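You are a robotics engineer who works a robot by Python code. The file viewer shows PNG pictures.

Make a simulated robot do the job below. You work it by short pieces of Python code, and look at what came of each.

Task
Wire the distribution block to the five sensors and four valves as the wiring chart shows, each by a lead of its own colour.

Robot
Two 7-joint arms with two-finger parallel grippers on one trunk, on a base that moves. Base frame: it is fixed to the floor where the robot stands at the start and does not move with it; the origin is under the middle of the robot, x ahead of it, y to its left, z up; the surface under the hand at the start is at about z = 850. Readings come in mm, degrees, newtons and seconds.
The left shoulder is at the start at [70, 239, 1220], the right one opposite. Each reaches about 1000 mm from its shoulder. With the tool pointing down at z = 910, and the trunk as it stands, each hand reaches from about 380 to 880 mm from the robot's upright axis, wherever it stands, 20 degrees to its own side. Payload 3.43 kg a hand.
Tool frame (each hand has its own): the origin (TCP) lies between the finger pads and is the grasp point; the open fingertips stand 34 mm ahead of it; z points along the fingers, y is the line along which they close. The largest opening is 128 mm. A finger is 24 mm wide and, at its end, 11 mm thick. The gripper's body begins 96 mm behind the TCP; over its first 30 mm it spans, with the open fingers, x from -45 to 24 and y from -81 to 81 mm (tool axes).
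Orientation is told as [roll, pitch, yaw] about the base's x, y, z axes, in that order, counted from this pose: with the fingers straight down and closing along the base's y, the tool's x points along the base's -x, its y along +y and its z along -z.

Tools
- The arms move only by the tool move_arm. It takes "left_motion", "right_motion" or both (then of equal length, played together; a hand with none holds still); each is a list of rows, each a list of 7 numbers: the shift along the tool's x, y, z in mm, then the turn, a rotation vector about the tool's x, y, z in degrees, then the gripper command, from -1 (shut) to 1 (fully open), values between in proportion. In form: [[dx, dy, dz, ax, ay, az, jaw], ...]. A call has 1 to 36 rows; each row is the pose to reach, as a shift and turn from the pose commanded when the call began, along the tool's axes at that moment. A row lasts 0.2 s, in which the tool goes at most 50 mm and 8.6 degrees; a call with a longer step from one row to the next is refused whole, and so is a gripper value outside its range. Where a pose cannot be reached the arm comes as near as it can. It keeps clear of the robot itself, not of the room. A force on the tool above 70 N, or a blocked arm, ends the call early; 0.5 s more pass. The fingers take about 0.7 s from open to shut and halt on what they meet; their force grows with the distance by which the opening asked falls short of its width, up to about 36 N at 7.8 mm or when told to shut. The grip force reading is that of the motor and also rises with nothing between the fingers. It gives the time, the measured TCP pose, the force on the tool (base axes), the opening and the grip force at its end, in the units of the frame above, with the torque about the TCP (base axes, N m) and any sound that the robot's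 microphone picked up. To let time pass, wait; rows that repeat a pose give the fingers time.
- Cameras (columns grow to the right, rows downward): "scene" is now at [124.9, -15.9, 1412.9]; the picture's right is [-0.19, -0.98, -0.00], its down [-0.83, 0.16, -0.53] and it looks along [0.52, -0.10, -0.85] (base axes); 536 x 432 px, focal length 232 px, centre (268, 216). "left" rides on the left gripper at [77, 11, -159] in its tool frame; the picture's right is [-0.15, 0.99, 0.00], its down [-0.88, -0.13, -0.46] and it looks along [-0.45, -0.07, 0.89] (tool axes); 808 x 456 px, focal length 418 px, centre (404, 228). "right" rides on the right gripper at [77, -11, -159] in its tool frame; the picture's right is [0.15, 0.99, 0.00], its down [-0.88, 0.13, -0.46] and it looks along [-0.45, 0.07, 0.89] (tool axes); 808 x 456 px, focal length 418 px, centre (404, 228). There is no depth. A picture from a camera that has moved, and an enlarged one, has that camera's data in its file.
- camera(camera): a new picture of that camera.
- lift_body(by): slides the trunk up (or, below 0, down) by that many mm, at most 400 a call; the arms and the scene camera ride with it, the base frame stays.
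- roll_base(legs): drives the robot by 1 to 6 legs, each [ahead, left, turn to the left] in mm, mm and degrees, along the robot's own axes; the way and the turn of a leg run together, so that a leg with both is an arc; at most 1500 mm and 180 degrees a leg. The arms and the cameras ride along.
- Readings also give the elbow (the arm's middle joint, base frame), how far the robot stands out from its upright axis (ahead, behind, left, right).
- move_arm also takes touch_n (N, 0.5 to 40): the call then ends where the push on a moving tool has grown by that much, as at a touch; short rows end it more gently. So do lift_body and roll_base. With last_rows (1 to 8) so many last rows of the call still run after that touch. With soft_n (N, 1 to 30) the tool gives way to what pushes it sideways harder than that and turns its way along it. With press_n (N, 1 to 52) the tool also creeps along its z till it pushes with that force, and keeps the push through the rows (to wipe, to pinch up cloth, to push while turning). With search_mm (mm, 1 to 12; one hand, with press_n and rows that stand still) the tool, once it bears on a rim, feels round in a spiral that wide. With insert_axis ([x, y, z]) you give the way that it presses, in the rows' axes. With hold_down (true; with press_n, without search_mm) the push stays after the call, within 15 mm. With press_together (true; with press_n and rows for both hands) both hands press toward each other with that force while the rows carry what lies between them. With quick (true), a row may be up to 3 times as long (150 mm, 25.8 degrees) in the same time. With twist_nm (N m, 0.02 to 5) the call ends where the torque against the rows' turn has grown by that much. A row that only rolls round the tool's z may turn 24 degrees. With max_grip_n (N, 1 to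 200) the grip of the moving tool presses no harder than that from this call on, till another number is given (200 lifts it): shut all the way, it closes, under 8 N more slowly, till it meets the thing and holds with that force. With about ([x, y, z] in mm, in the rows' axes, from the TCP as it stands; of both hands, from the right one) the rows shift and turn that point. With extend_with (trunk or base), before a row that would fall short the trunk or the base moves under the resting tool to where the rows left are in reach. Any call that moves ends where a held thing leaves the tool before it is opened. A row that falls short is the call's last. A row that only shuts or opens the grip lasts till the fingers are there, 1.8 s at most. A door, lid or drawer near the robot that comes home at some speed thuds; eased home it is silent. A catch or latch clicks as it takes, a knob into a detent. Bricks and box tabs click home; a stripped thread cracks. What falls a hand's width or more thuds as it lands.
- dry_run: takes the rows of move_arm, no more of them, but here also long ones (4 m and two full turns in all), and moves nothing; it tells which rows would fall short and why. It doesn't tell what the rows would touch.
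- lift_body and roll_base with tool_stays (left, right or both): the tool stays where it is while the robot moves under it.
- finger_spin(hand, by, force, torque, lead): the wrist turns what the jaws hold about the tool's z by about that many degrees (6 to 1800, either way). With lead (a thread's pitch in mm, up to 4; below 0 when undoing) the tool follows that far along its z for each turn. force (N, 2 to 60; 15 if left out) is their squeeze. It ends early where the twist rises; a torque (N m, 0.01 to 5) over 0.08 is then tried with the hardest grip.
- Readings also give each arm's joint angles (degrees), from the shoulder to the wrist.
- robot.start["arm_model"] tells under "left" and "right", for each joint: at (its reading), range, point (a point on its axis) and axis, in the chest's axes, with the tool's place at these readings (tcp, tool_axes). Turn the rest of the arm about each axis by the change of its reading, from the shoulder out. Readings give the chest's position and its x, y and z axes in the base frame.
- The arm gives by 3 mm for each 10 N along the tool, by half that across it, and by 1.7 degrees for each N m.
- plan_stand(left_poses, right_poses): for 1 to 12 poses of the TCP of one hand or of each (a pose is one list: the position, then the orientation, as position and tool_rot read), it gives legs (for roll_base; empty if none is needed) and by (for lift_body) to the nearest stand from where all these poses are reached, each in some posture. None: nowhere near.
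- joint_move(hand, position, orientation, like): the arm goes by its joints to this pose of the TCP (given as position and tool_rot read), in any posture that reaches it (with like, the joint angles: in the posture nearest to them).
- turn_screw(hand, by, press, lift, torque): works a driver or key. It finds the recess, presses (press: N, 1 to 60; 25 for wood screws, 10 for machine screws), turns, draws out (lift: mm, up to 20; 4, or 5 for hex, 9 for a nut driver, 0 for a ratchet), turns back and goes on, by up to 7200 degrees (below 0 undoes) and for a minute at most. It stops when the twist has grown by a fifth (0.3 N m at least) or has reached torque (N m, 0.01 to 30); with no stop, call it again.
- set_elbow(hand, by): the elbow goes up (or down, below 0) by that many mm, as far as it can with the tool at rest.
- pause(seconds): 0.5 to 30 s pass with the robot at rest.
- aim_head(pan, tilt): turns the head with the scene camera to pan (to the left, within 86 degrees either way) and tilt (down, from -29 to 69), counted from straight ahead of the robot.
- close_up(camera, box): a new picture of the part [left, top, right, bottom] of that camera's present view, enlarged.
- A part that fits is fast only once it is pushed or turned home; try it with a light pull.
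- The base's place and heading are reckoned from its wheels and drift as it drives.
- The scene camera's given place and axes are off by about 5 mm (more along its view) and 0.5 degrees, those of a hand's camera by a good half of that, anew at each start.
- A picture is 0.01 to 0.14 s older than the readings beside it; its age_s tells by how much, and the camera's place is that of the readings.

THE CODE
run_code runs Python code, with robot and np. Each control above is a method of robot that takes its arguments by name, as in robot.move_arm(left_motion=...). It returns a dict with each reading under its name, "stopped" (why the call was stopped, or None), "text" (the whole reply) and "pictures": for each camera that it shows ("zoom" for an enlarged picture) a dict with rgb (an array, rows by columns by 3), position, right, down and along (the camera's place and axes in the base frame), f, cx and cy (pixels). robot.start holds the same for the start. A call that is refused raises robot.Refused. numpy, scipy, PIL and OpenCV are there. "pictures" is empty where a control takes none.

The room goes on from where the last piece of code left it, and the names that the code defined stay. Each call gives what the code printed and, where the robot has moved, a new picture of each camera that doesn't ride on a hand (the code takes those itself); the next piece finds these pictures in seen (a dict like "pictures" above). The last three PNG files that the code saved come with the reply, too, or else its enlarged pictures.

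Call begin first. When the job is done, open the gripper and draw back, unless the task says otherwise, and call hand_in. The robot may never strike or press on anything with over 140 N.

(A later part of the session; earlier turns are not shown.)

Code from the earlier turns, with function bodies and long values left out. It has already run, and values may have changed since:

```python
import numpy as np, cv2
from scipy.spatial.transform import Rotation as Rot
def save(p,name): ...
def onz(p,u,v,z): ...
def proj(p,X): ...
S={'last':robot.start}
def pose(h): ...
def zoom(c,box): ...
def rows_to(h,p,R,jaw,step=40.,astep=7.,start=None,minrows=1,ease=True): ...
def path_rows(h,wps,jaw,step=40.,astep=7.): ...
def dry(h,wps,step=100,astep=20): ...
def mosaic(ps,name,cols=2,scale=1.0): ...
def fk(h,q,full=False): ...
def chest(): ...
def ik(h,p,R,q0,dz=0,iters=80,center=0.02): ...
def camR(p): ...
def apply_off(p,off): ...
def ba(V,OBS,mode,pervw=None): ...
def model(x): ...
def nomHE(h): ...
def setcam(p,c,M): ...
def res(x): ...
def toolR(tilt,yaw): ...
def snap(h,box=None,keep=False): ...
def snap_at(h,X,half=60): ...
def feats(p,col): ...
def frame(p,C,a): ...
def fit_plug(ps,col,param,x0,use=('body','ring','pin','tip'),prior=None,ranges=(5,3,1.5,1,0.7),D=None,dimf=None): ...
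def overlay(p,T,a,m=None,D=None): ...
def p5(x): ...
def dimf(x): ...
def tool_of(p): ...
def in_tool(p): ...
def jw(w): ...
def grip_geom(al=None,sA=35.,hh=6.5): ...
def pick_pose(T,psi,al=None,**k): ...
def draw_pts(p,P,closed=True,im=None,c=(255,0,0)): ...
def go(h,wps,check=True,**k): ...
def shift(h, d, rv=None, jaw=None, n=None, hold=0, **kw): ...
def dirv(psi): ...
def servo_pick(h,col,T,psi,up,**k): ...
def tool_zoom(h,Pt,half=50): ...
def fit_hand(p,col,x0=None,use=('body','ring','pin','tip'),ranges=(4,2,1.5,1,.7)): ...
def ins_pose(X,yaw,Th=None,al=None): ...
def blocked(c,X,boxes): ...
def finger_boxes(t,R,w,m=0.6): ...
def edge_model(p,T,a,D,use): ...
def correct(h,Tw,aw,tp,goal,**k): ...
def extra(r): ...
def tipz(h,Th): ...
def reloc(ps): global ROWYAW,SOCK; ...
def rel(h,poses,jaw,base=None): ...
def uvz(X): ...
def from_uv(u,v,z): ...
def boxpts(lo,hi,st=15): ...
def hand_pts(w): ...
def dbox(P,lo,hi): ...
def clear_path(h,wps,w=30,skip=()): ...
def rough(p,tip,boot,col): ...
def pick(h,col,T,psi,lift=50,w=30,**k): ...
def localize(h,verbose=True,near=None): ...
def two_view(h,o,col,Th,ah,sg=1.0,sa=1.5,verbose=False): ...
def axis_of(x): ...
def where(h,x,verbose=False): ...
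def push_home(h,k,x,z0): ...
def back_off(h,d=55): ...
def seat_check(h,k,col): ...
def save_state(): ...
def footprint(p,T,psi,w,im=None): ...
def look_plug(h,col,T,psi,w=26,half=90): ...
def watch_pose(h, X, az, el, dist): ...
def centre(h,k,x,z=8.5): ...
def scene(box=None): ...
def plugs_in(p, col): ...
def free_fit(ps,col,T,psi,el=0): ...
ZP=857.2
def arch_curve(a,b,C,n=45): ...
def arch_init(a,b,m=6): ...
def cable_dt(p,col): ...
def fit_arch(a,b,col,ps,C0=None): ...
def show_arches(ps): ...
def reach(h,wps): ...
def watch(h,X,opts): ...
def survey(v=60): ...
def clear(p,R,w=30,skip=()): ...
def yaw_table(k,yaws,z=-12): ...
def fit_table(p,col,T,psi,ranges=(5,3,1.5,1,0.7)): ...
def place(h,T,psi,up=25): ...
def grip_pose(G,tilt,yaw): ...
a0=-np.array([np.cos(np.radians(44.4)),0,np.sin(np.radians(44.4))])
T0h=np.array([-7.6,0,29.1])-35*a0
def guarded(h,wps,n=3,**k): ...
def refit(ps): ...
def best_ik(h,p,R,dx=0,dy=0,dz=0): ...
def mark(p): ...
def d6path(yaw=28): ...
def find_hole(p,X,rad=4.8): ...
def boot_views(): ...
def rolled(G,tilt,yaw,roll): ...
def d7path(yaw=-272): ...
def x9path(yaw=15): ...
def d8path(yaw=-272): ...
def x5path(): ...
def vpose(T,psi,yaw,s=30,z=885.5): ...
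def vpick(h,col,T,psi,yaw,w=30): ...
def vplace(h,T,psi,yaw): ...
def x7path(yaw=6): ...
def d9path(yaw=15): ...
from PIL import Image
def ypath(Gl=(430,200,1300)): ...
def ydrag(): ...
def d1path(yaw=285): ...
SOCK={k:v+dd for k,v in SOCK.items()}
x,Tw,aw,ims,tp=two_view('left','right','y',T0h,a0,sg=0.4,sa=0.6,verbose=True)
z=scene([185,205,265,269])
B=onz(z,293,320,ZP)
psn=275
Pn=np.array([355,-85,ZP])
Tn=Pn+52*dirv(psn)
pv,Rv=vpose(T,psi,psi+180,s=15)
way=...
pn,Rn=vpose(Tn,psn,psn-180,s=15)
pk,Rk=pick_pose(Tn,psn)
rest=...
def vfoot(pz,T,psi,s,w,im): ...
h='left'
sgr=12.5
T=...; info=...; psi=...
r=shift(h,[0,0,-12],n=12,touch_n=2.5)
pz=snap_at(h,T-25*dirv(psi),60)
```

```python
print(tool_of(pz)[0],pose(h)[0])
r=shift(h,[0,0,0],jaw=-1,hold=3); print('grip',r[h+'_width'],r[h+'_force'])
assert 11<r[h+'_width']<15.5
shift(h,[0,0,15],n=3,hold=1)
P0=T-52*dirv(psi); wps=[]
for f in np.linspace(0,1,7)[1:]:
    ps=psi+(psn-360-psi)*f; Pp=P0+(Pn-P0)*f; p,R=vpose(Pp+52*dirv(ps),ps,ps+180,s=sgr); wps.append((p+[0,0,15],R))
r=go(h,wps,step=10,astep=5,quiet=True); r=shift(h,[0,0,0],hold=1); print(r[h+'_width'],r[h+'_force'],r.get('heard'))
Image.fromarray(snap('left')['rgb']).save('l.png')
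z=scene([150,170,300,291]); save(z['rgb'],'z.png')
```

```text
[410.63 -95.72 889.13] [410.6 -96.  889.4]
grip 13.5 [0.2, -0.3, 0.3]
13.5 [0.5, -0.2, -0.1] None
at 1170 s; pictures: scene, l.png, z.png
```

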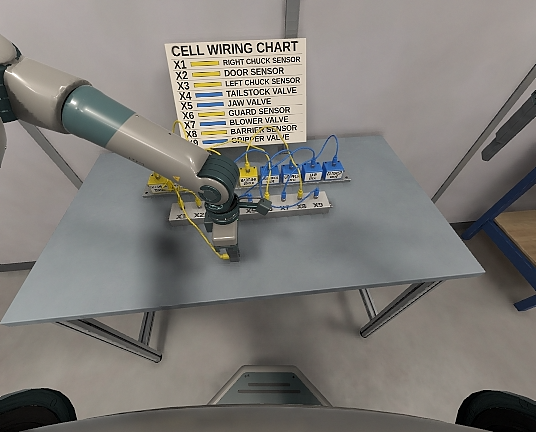

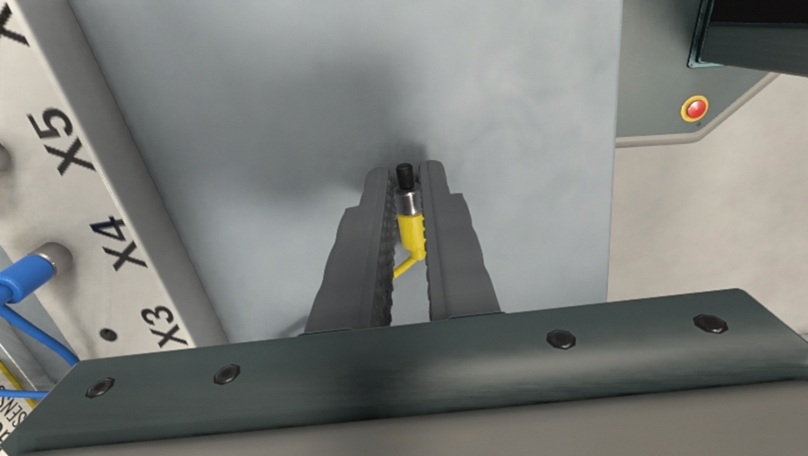

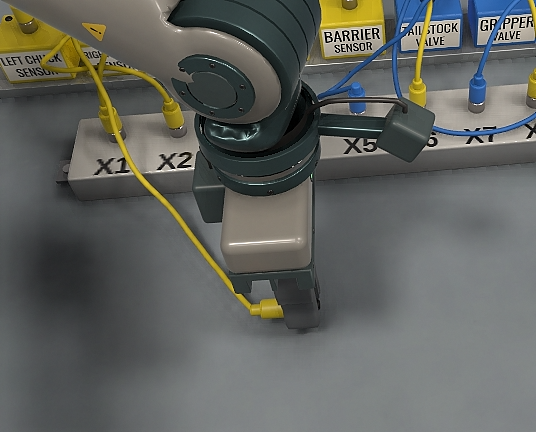

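```python
psn=263; Tn=Pn+52*dirv(psn); p,R=vpose(Tn,psn,psn-180,s=sgr)
go(h,[(p+[0,0,9],R)],step=8,astep=4,quiet=True)
r=shift(h,[0,0,-7],n=7,touch_n=2.5); print('set down',bool(r['stopped']),pose(h)[0],r[h+'_force'])
shift(h,[0,0,0.3]); r=shift(h,[0,0,0],jaw=jw(32),hold=2); print(r.get('heard')); r=shift(h,[0,0,70],n=4,hold=1); print(r.get('heard'))
pk,Rk=pick_pose(Tn,psn); go(h,[(pk+[0,0,85],Rk)],jaw=jw(40),quiet=True); shift(h,[0,0,0],hold=1)
T,psi,im=look_plug('left','y',Tn,psn,28); save(im,'a.png')
Image.fromarray(snap('left')['rgb']).save('l.png')
```

```text
set down True [ 350.3 -124.1  888.1] [0.2, -0.5, 0.5]
None
None
plug [ 351.69 -137.92  857.2 ] 267.9 37 / 41
at 1180 s; pictures: scene, a.png, l.png
```

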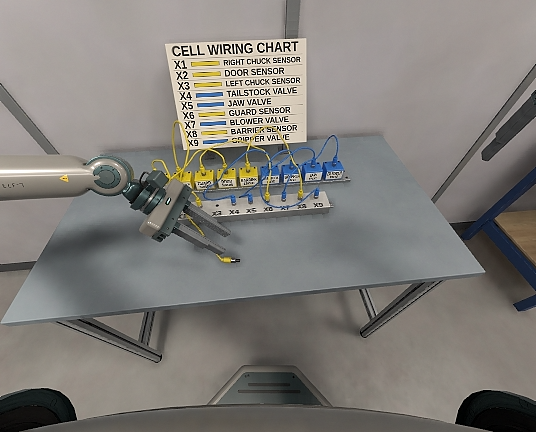

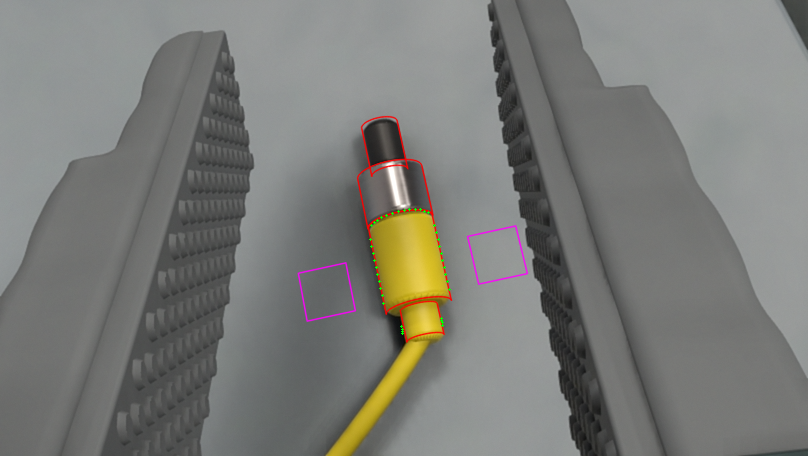

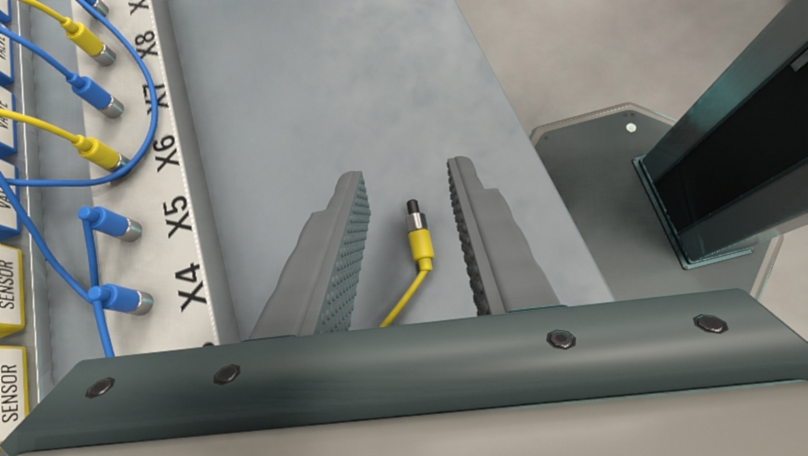

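```python
im=pick('left','y',T,psi,w=28,lift=60); save(im,'a.png')
Image.fromarray(snap('left')['rgb']).save('l.png')
```

```text
plug [ 350.79 -137.37  857.2 ] 268.1 37 / 41 move [ -3.17   1.57 -26.06] [0.01 0.21 0.28]
plug [ 351.2 -137.1  857.2] 268.4 37 / 41 move [ 0.95 -1.19 -4.24] [ 0.    0.17 -0.  ]
touch True corner z 849.5 [-0.2, 0.0, -1.2]
grip 13.3 35.4 [0.0, 0.3, 0.6]
lifted 13.3 [0.3, 0.3, 1.2]
at 1190 s; pictures: scene, a.png, l.png
```

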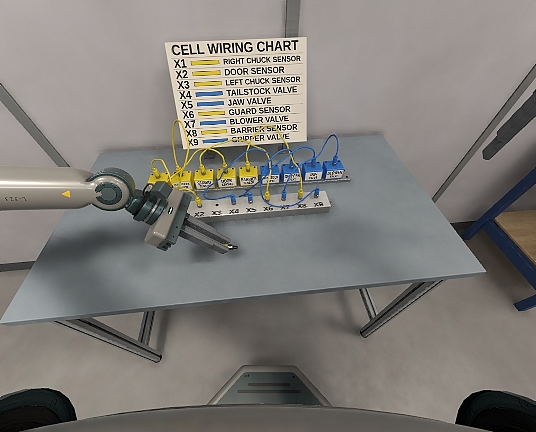

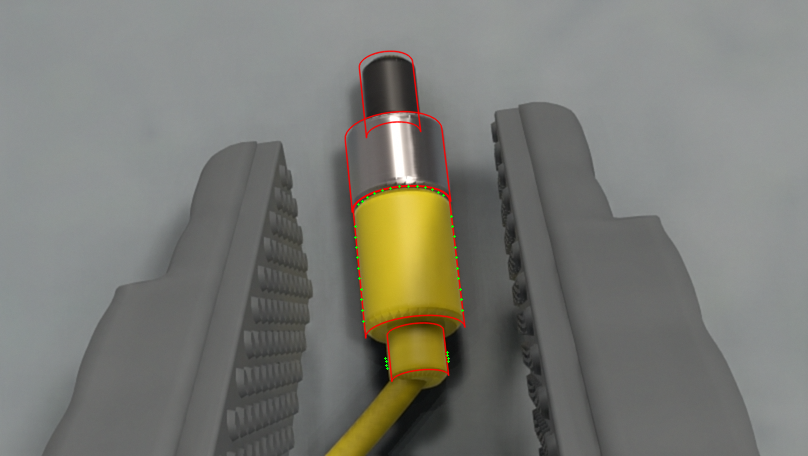

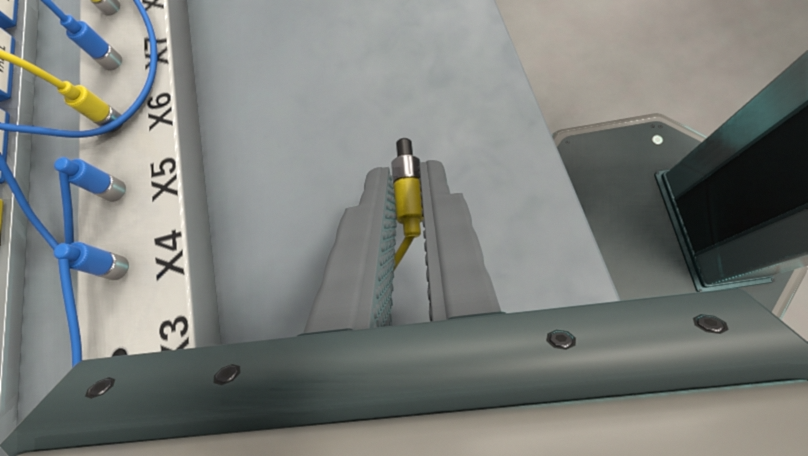

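```python
W=[grip_pose([370,-88,975],-25,65),grip_pose([400,-85,1005],10,48),grip_pose([450,-70,1000],40,20),ins_pose(SOCK['X3']+[-35,-4,60],8)]
print(clear_path('left',W,15))
r=go('left',W[:3],step=15,astep=5,quiet=True); r=guarded('left',W[3:]); r=shift('left',[0,0,0],hold=1); print(r['left_force'],r['left_width'],r.get('heard'))
Image.fromarray(snap('left')['rgb']).save('l.png')
watch('right',SOCK['X3']+[0,0,30],[(-125,35,360),(-115,40,380),(-130,45,400),(-120,50,420)])
Image.fromarray(snap('right')['rgb']).save('r.png')
```

```text
{'fplug': 59, 'fX2': 55}
[0.4, -0.7, -0.5] 13.4 None
watch right -125 35 360 [ 434.28 -169.16 1027.78]
at 1204 s; pictures: scene, l.png, r.png
```

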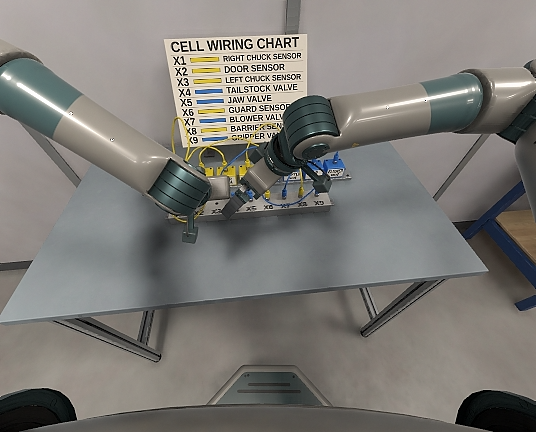

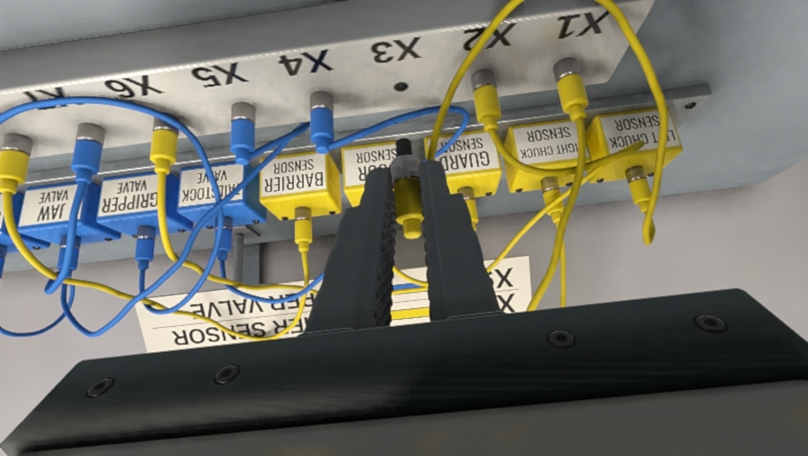

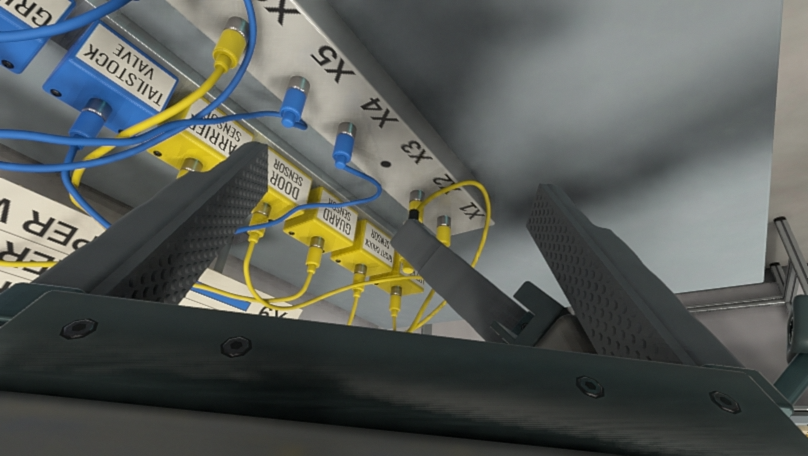

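```python
r=guarded('left',[ins_pose(SOCK['X3']+[-15,-4,30],7),ins_pose(SOCK['X3']+[0,0,16],6)]); r=shift('left',[0,0,0],hold=1); print(r['left_force'],r['left_width'],r.get('heard'))
x,Tw,aw,ims,tp=two_view('left','right','y',T0h,a0,sg=0.4,sa=0.6,verbose=True); print(SOCK['X3'])
mosaic(ims,'m.png')
Image.fromarray(snap('left')['rgb']).save('l.png')
```

```text
!! go left stopped: stopped in row 2 (left hand): the force on the tool changed by as much as was asked (hand on the other arm); the commanded pose now lies on the row's line, as far along as the tool got err 48.6 1.8
Traceback (most recent call last):
  File "code138", line 1, in <module>
    r=guarded('left',[ins_pose(SOCK['X3']+[-15,-4,30],7),ins_pose(SOCK['X3']+[0,0,16],6)]); r=shift('left',[0,0,0],hold=1); print(r['left_force'],r['left_width'],r.get('heard'))
  File "code56", line 5, in guarded
    if r['stopped'] or r.get('bad'): raise RuntimeError('guarded move stopped: '+str(r['stopped'])+str(r[h+'_force']))
                                     ^^^^^^^^^^^^^^^^^^^^^^^^^^^^^^^^^^^^^^^^^^^^^^^^^^^^^^^^^^^^^^^^^^^^^^^^^^^^^^^^^
RuntimeError: guarded move stopped: stopped in row 2 (left hand): the force on the tool changed by as much as was asked (hand on the other arm); the commanded pose now lies on the row's line, as far along as the tool got[1.5, 1.3, 0.2]
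at 1205 s; pictures: scene
```

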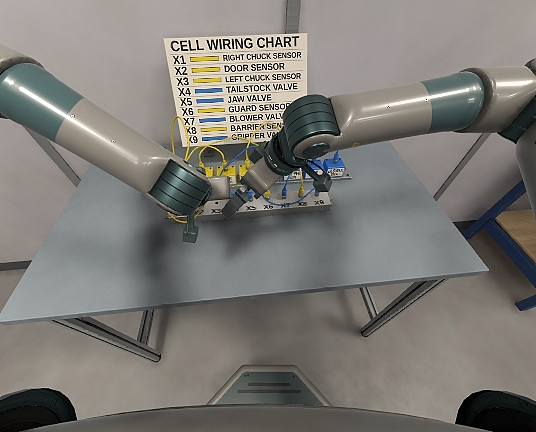

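```python
print(S['last']['text'])
r=shift('right',[0,-20,6],n=2,hold=1); print(r['left_force'],r['right_force'],r['stopped'])
r=shift('right',[-15,-70,35],n=4,hold=1); print(r['left_force'],r['right_force'],r['stopped'],r['left_width'])
Image.fromarray(snap('right')['rgb']).save('r.png')
Image.fromarray(snap('left')['rgb']).save('l.png')
```

```text
time: 1204.8
left_position: [471.9, -60.0, 987.1]
left_tool_rot: [-0.2, -44.3, 7.8]
left_force: [1.5, 1.3, 0.2]
left_wrist_torque: [-0.08, 0.14, -0.04]
left_width: 13.4
left_gripper_force: 35.8
left_joint angles: [112.6, 27.3, -127.6, 138.4, -137.0, 81.4, -51.6]
left_elbow: [347.1, 198.7, 1340.4]
right_position: [434.4, -171.4, 1026.5]
right_tool_rot: [-0.4, -33.2, 55.6]
right_force: [-1.6, -1.7, -0.6]
right_wrist_torque: [0.05, -0.03, 0.17]
right_width: 128.1
right_gripper_force: 0.0
right_joint angles: [96.9, 26.2, -94.9, 126.0, -112.0, 62.6, -128.1]
right_elbow: [381.5, -613.4, 1254.2]
left joints allow a turn about the tool's z of: [140.0, -270.0]
trunk travel left (down, up): [-691.0, 249.0]
robot x, y, heading: [-89.6, -215.4, 0.2]
stands out: [601.0, 299.0, 495.0, 465.0]
chest position: [-84.5, -218.4, 1207.1]
chest axes: [[0.9999, 0.0096, -0.0039], [-0.0096, 1.0, 0.0], [0.0039, 0.0, 1.0]]
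head pan, tilt: [-0.1, 50.0]
stopped in row 2 (left hand): the force on the tool changed by as much as was asked (hand on the other arm); the commanded pose now lies on the row's line, as far along as the tool got
[-0.4, -0.9, 0.0] [-0.5, -0.2, 0.1] None
[-0.1, -0.5, -0.2] [0.1, 0.5, 0.0] None 13.4
at 1207 s; pictures: scene, r.png, l.png
```

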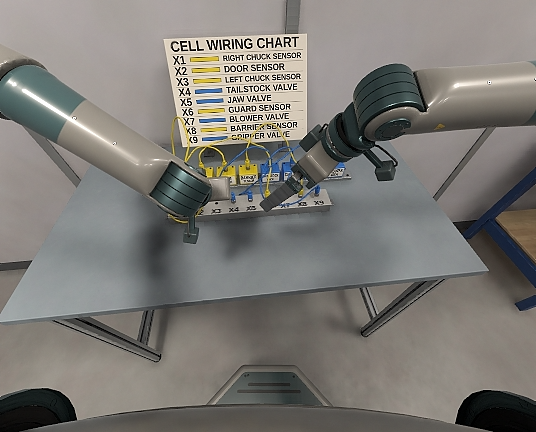

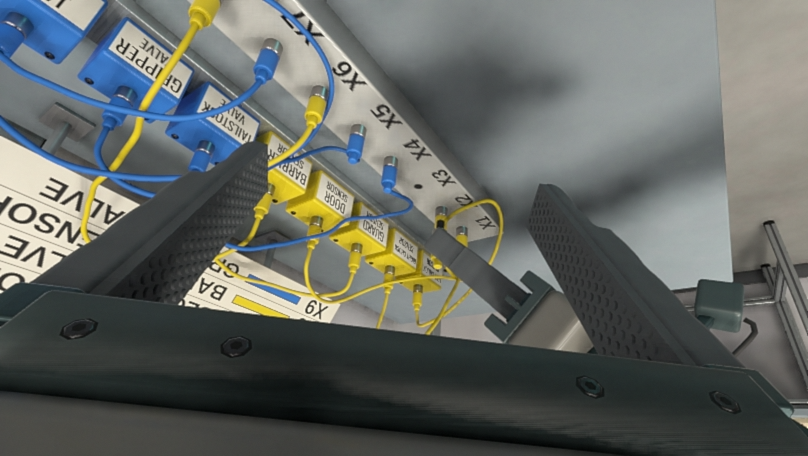

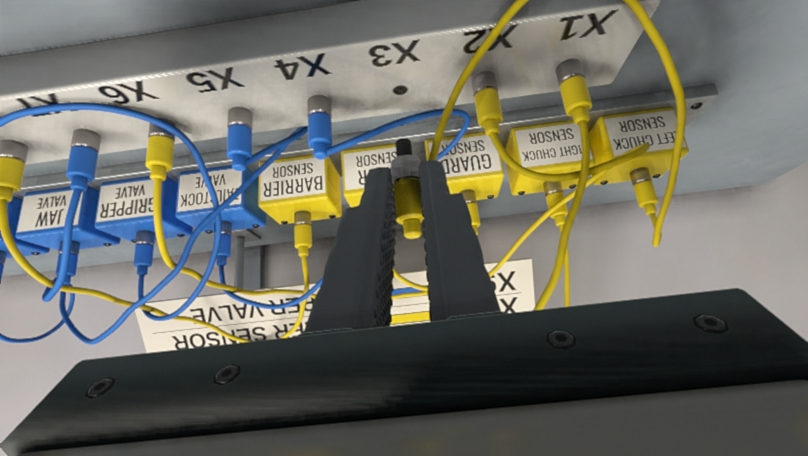

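```python
r=guarded('left',[ins_pose(SOCK['X3']+[-15,-4,30],7),ins_pose(SOCK['X3']+[0,0,16],6)]); r=shift('left',[0,0,0],hold=1); print(r['left_force'],r['left_width'],r.get('heard'))
x,Tw,aw,ims,tp=two_view('left','right','y',T0h,a0,sg=0.4,sa=0.6,verbose=True); print(SOCK['X3'])
mosaic(ims,'m.png')
Image.fromarray(snap('left')['rgb']).save('l.png')
```

```text
[-0.5, 0.4, -0.1] 13.4 None
loc left ['X3'] [ 0.77  0.26  0.06 -0.02  0.04  0.01] rms 0.01
loc right ['X3'] [-0.26  0.39  0.03 -0.1  -0.05 -0.  ] rms 0.03
in hand [17.9  -0.68 53.4  43.17 -0.91] G [-7.62 -0.12 29.46] 48 / 53 0.07 world [526.06 -51.34 898.07] [1.9 1. ]
[527.46 -53.02 882.34]
at 1210 s; pictures: scene, m.png, l.png
```

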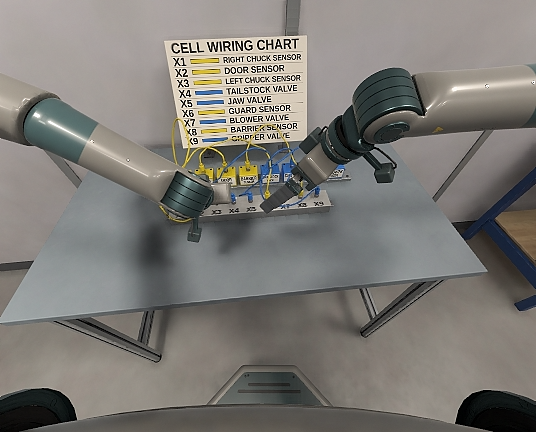

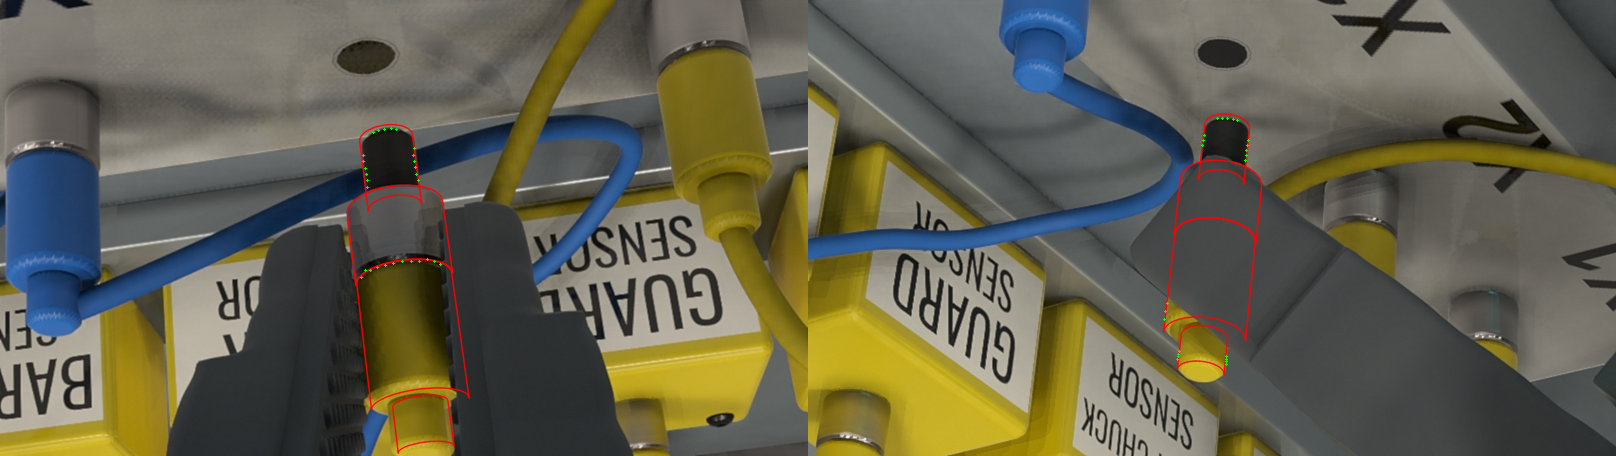

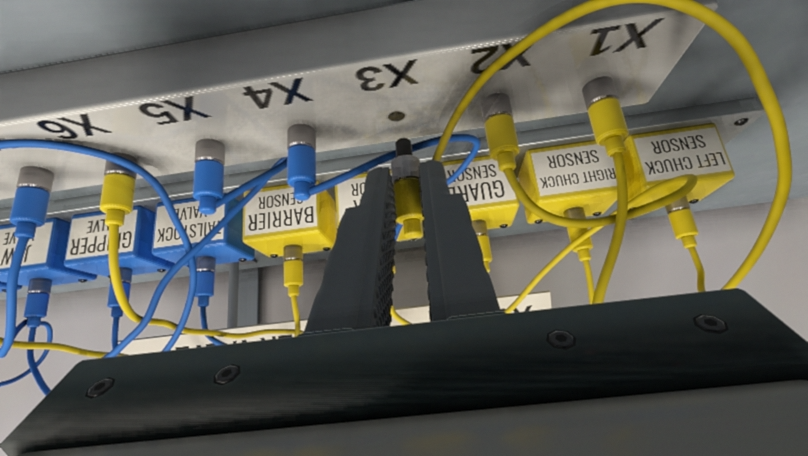

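```python
x[4]=-0.35; x[3]=43.9
e=centre('left','X3',x)
push_home('left','X3',x,e[2])
save(snap_at('left',SOCK['X3']+[0,0,20],80)['rgb'],'a.png')
save(snap_at('right',SOCK['X3']+[0,0,20],80)['rgb'],'b.png')
```

```text
off [-0.39 -0.25  9.73] [-0.3  0. ] holes 1
fed [ 0.1  -1.03 -1.98] [-1.1, 0.1, 1.6] None None
  push [-1.12 -0.12 -3.8 ] [-1.89, 0.12, 4.04] 
  push [ 0.75 -1.55 -6.08] [-0.64, 0.52, 3.34] 
  push [-0.73 -0.31 -7.02] [-1.97, 0.63, 5.64] 
  push [-0.11 -0.78 -8.07] [-2.9, 1.29, 8.5] 
  push [-0.71 -0.61 -6.68] [-2.38, 1.6, 11.6] 
  push [  0.81  -0.98 -11.65] [-1.28, 0.22, 9.32] snap
  push [  0.53  -0.01 -12.26] [-0.27, 1.59, 11.61] 
  push [ -0.43   0.46 -11.51] [-1.93, 1.31, 18.16] 
pull [-0.12, -0.35, -3.44] depth [  0.82  -0.18 -12.26]
at 1224 s; pictures: scene, a.png, b.png
```

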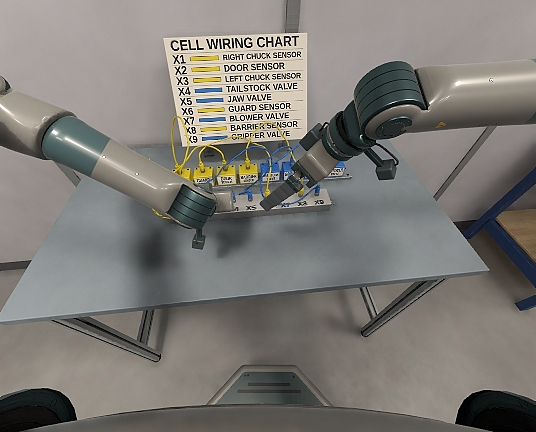

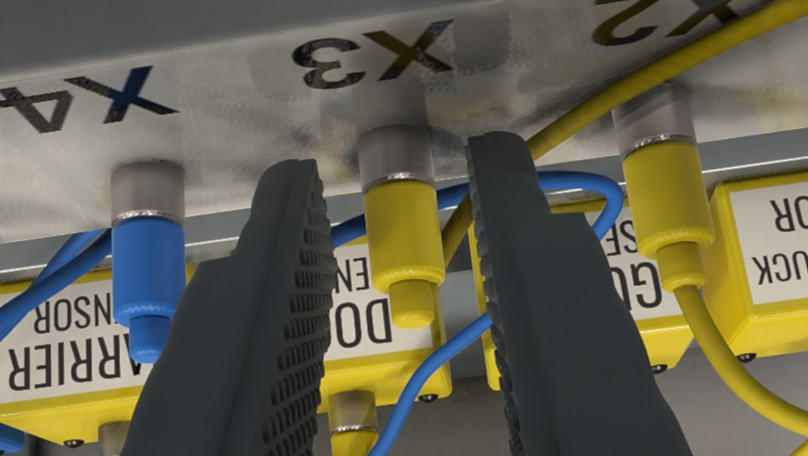

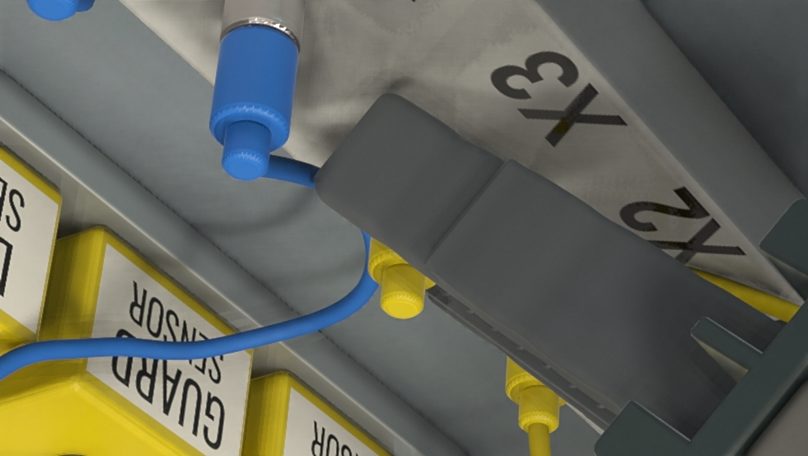

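```python
t,Rr=pose('right'); go('right',[(t+[-30,-120,80],Rr)],quiet=True)
t,Rr=pose('left'); guarded('left',[(t-Rr[:,2]*35+[0,0,5],Rr)]); shift('left',[0,0,0],hold=1)
save(seat_check('left','X3','y'),'a.png')
t,Rr=pose('left'); r=guarded('left',[(t+[-15,0,90],Rr)]); r=shift('left',[0,0,0],hold=1); print(r['left_force'],r.get('heard'))
Image.fromarray(snap('left')['rgb']).save('l.png')
```

```text
[-0.4, 1.1, 0.0] None
at 1233 s; pictures: scene, a.png, l.png
```

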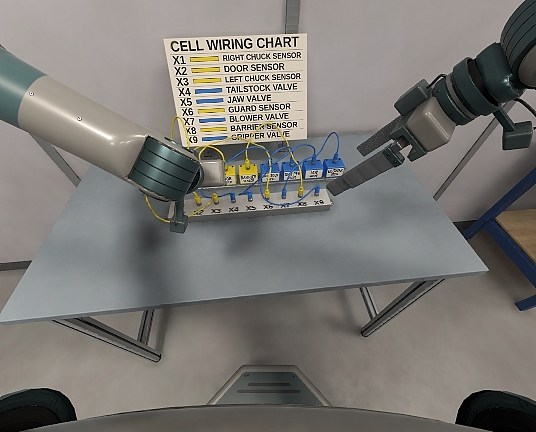

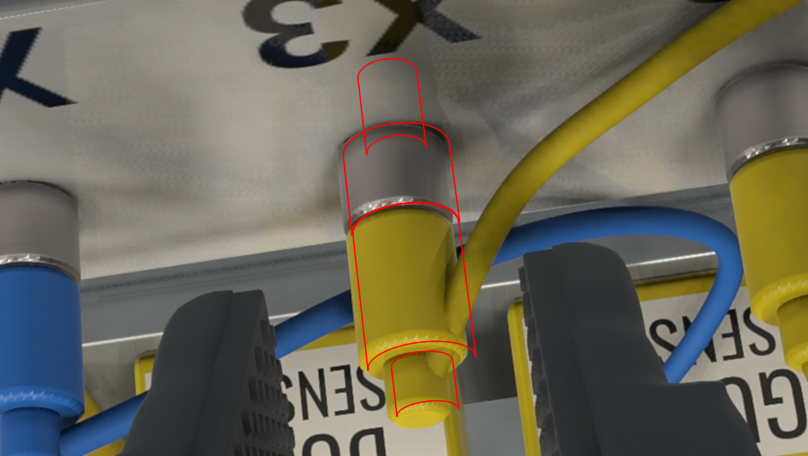

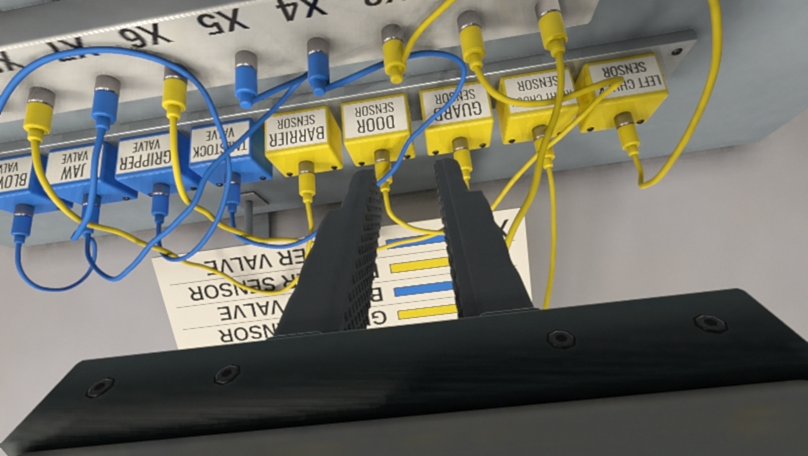

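```python
t,Rr=pose('left')
go('left',[(t+[-20,60,70],toolR(30,15)),(np.array([380,200,1170.]),toolR(15,20)),(np.array([380,400,1170.]),toolR(10,20))],jaw=1.0,quiet=True)
go('right',[(np.array([380,-600,1190.]),toolR(15,0)),(np.array([380,-830,1170.]),toolR(10,-20))],jaw=1.0,quiet=True)
r=robot.pause(seconds=3); S['last']=r; print(r.get('heard'))
a=scene([135,110,260,235])['rgb']; b=scene([235,110,360,235])['rgb']
Image.fromarray(a).resize((a.shape[1]*2,a.shape[0]*2),Image.LANCZOS).save('a.png'); Image.fromarray(b).resize((b.shape[1]*2,b.shape[0]*2),Image.LANCZOS).save('b.png')
c=scene([125,25,375,235])['rgb']; Image.fromarray(c).resize((c.shape[1]*2,c.shape[0]*2),Image.LANCZOS).save('c.png')
```

```text
None
at 1243 s; pictures: scene, a.png, b.png, c.png
```

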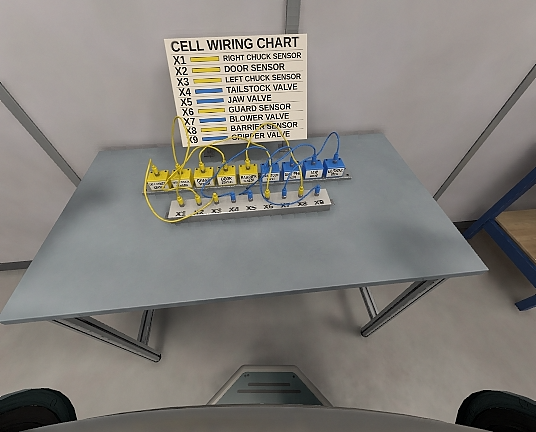

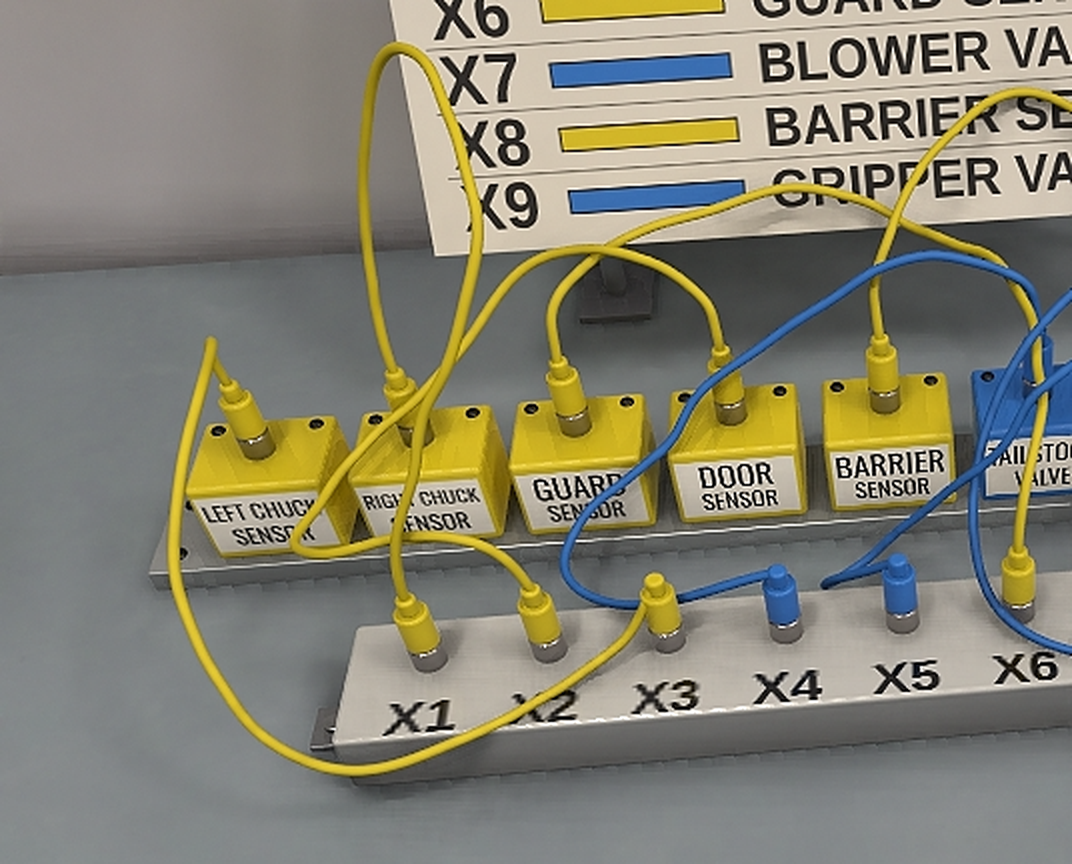

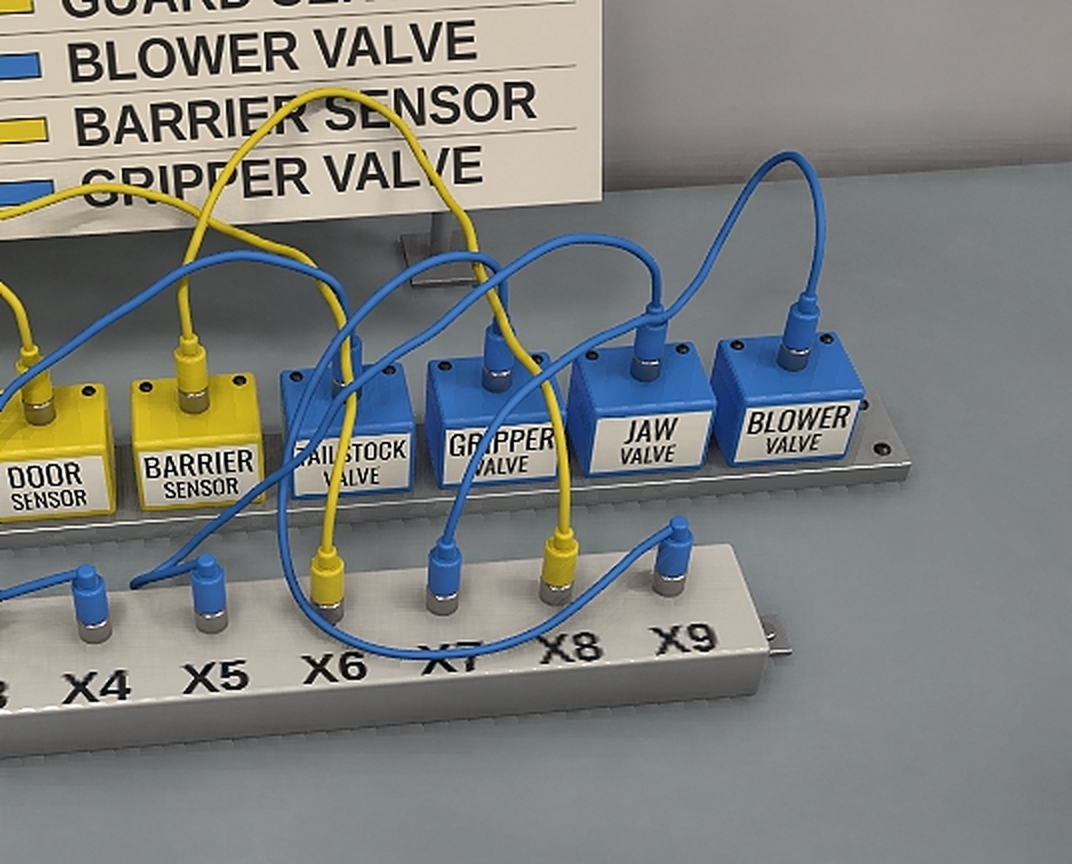

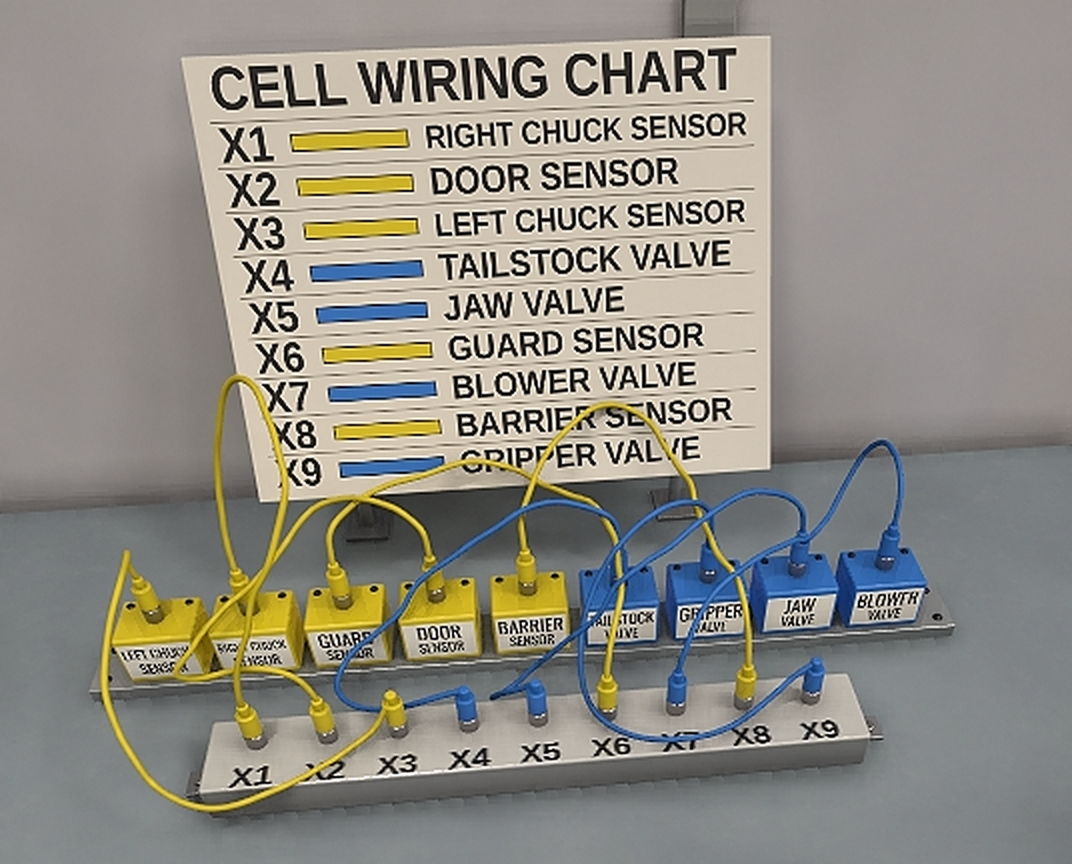

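```python
import cv2
tiles={}
def seat_tiles(h,keys):
    for k in keys:
        zz=snap_at(h,SOCK[k]+[0,0,15],40); im=np.array(overlay(zz,SOCK[k]-[0,0,12],np.array([0,0,1.])))
        u,v=proj(zz,SOCK[k]+[0,0,15]); u=int(np.clip(u,130,im.shape[1]-130)); t=im[:,u-130:u+130][::-1,::-1]; t=cv2.resize(np.ascontiguousarray(t),(173,304),interpolation=cv2.INTER_AREA)
        cv2.putText(t,k,(4,22),0,.8,(255,0,255),2); tiles[k]=t
wl=watch_pose('left',from_uv(-50,150,910),172,42,450); wr=watch_pose('right',from_uv(-50,-170,910),-170,42,450)
print(wl[0],wr[0],clear_path('left',[wl],128),clear_path('right',[wr],128),reach('left',[wl]),reach('right',[wr]))
go('left',[wl],quiet=True); shift('left',[0,0,0],hold=1); seat_tiles('left',['X1','X2','X3','X4','D1','D2','D3','D4','D5'])
go('left',[(np.array([380,400,1170.]),toolR(10,20))],quiet=True)
go('right',[wr],quiet=True); shift('right',[0,0,0],hold=1); seat_tiles('right',['X5','X6','X7','X8','X9','D6','D7','D8','D9'])
go('right',[(np.array([380,-830,1170.]),toolR(10,-20))],quiet=True)
save(np.vstack([np.hstack([tiles[c+str(i)] for i in range(1,10)]) for c in 'DX']),'a.png')
```

```text
[ 397.09   18.77 1100.33] [ 432.32 -341.83 1102.91] {} {} True True
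at 1259 s; pictures: scene, a.png
```

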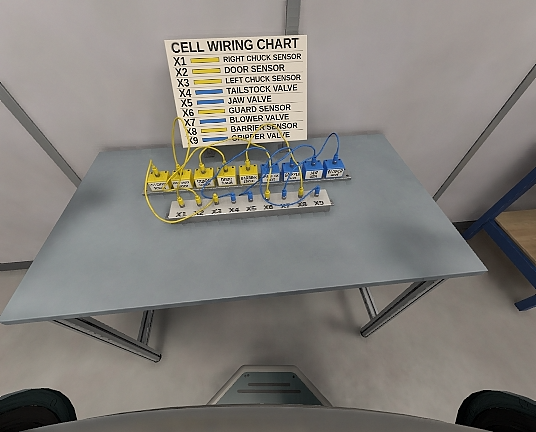

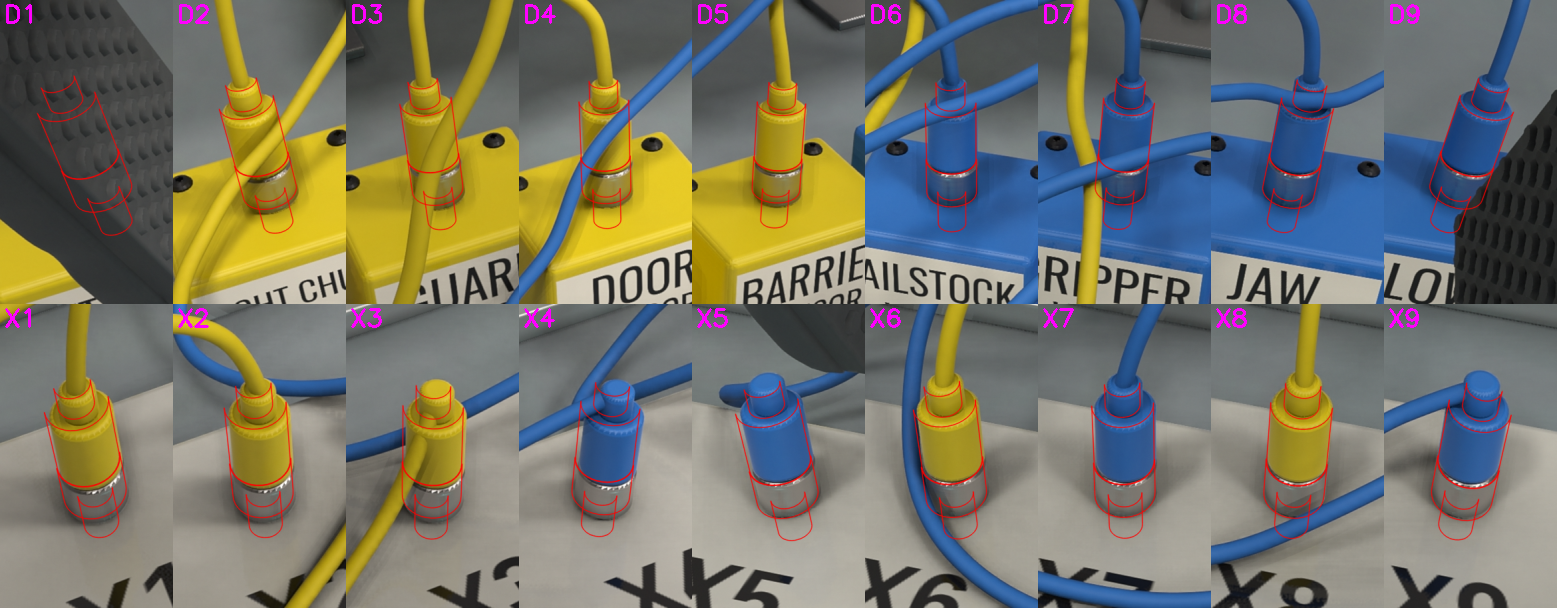

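```python
u,v=proj(snap('scene'),SOCK['D1']+[0,0,12]); zz=scene([u-30,v-24,u+55,v+44]); save(zz['rgb'],'a.png')
r=robot.pause(seconds=1); print({k:r[k] for k in('left_position','right_position','left_width','right_width','left_force','right_force')},r.get('heard'))
```

```text
{'left_position': [379.1, 403.7, 1167.4], 'right_position': [384.1, -832.4, 1170.0], 'left_width': 127.9, 'right_width': 128.1, 'left_force': [-0.3, -0.3, 0.8], 'right_force': [0.0, 0.5, -1.1]} None
at 1260 s; pictures: scene, a.png
```

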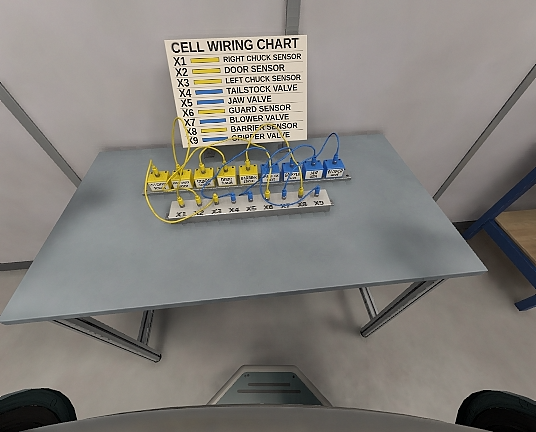

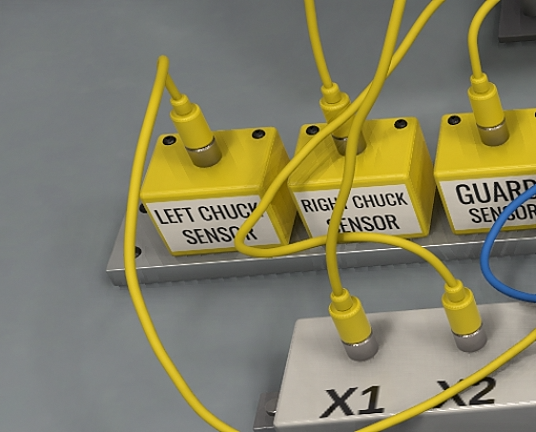

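Request:
hand_in()

```text
Handed in.
```

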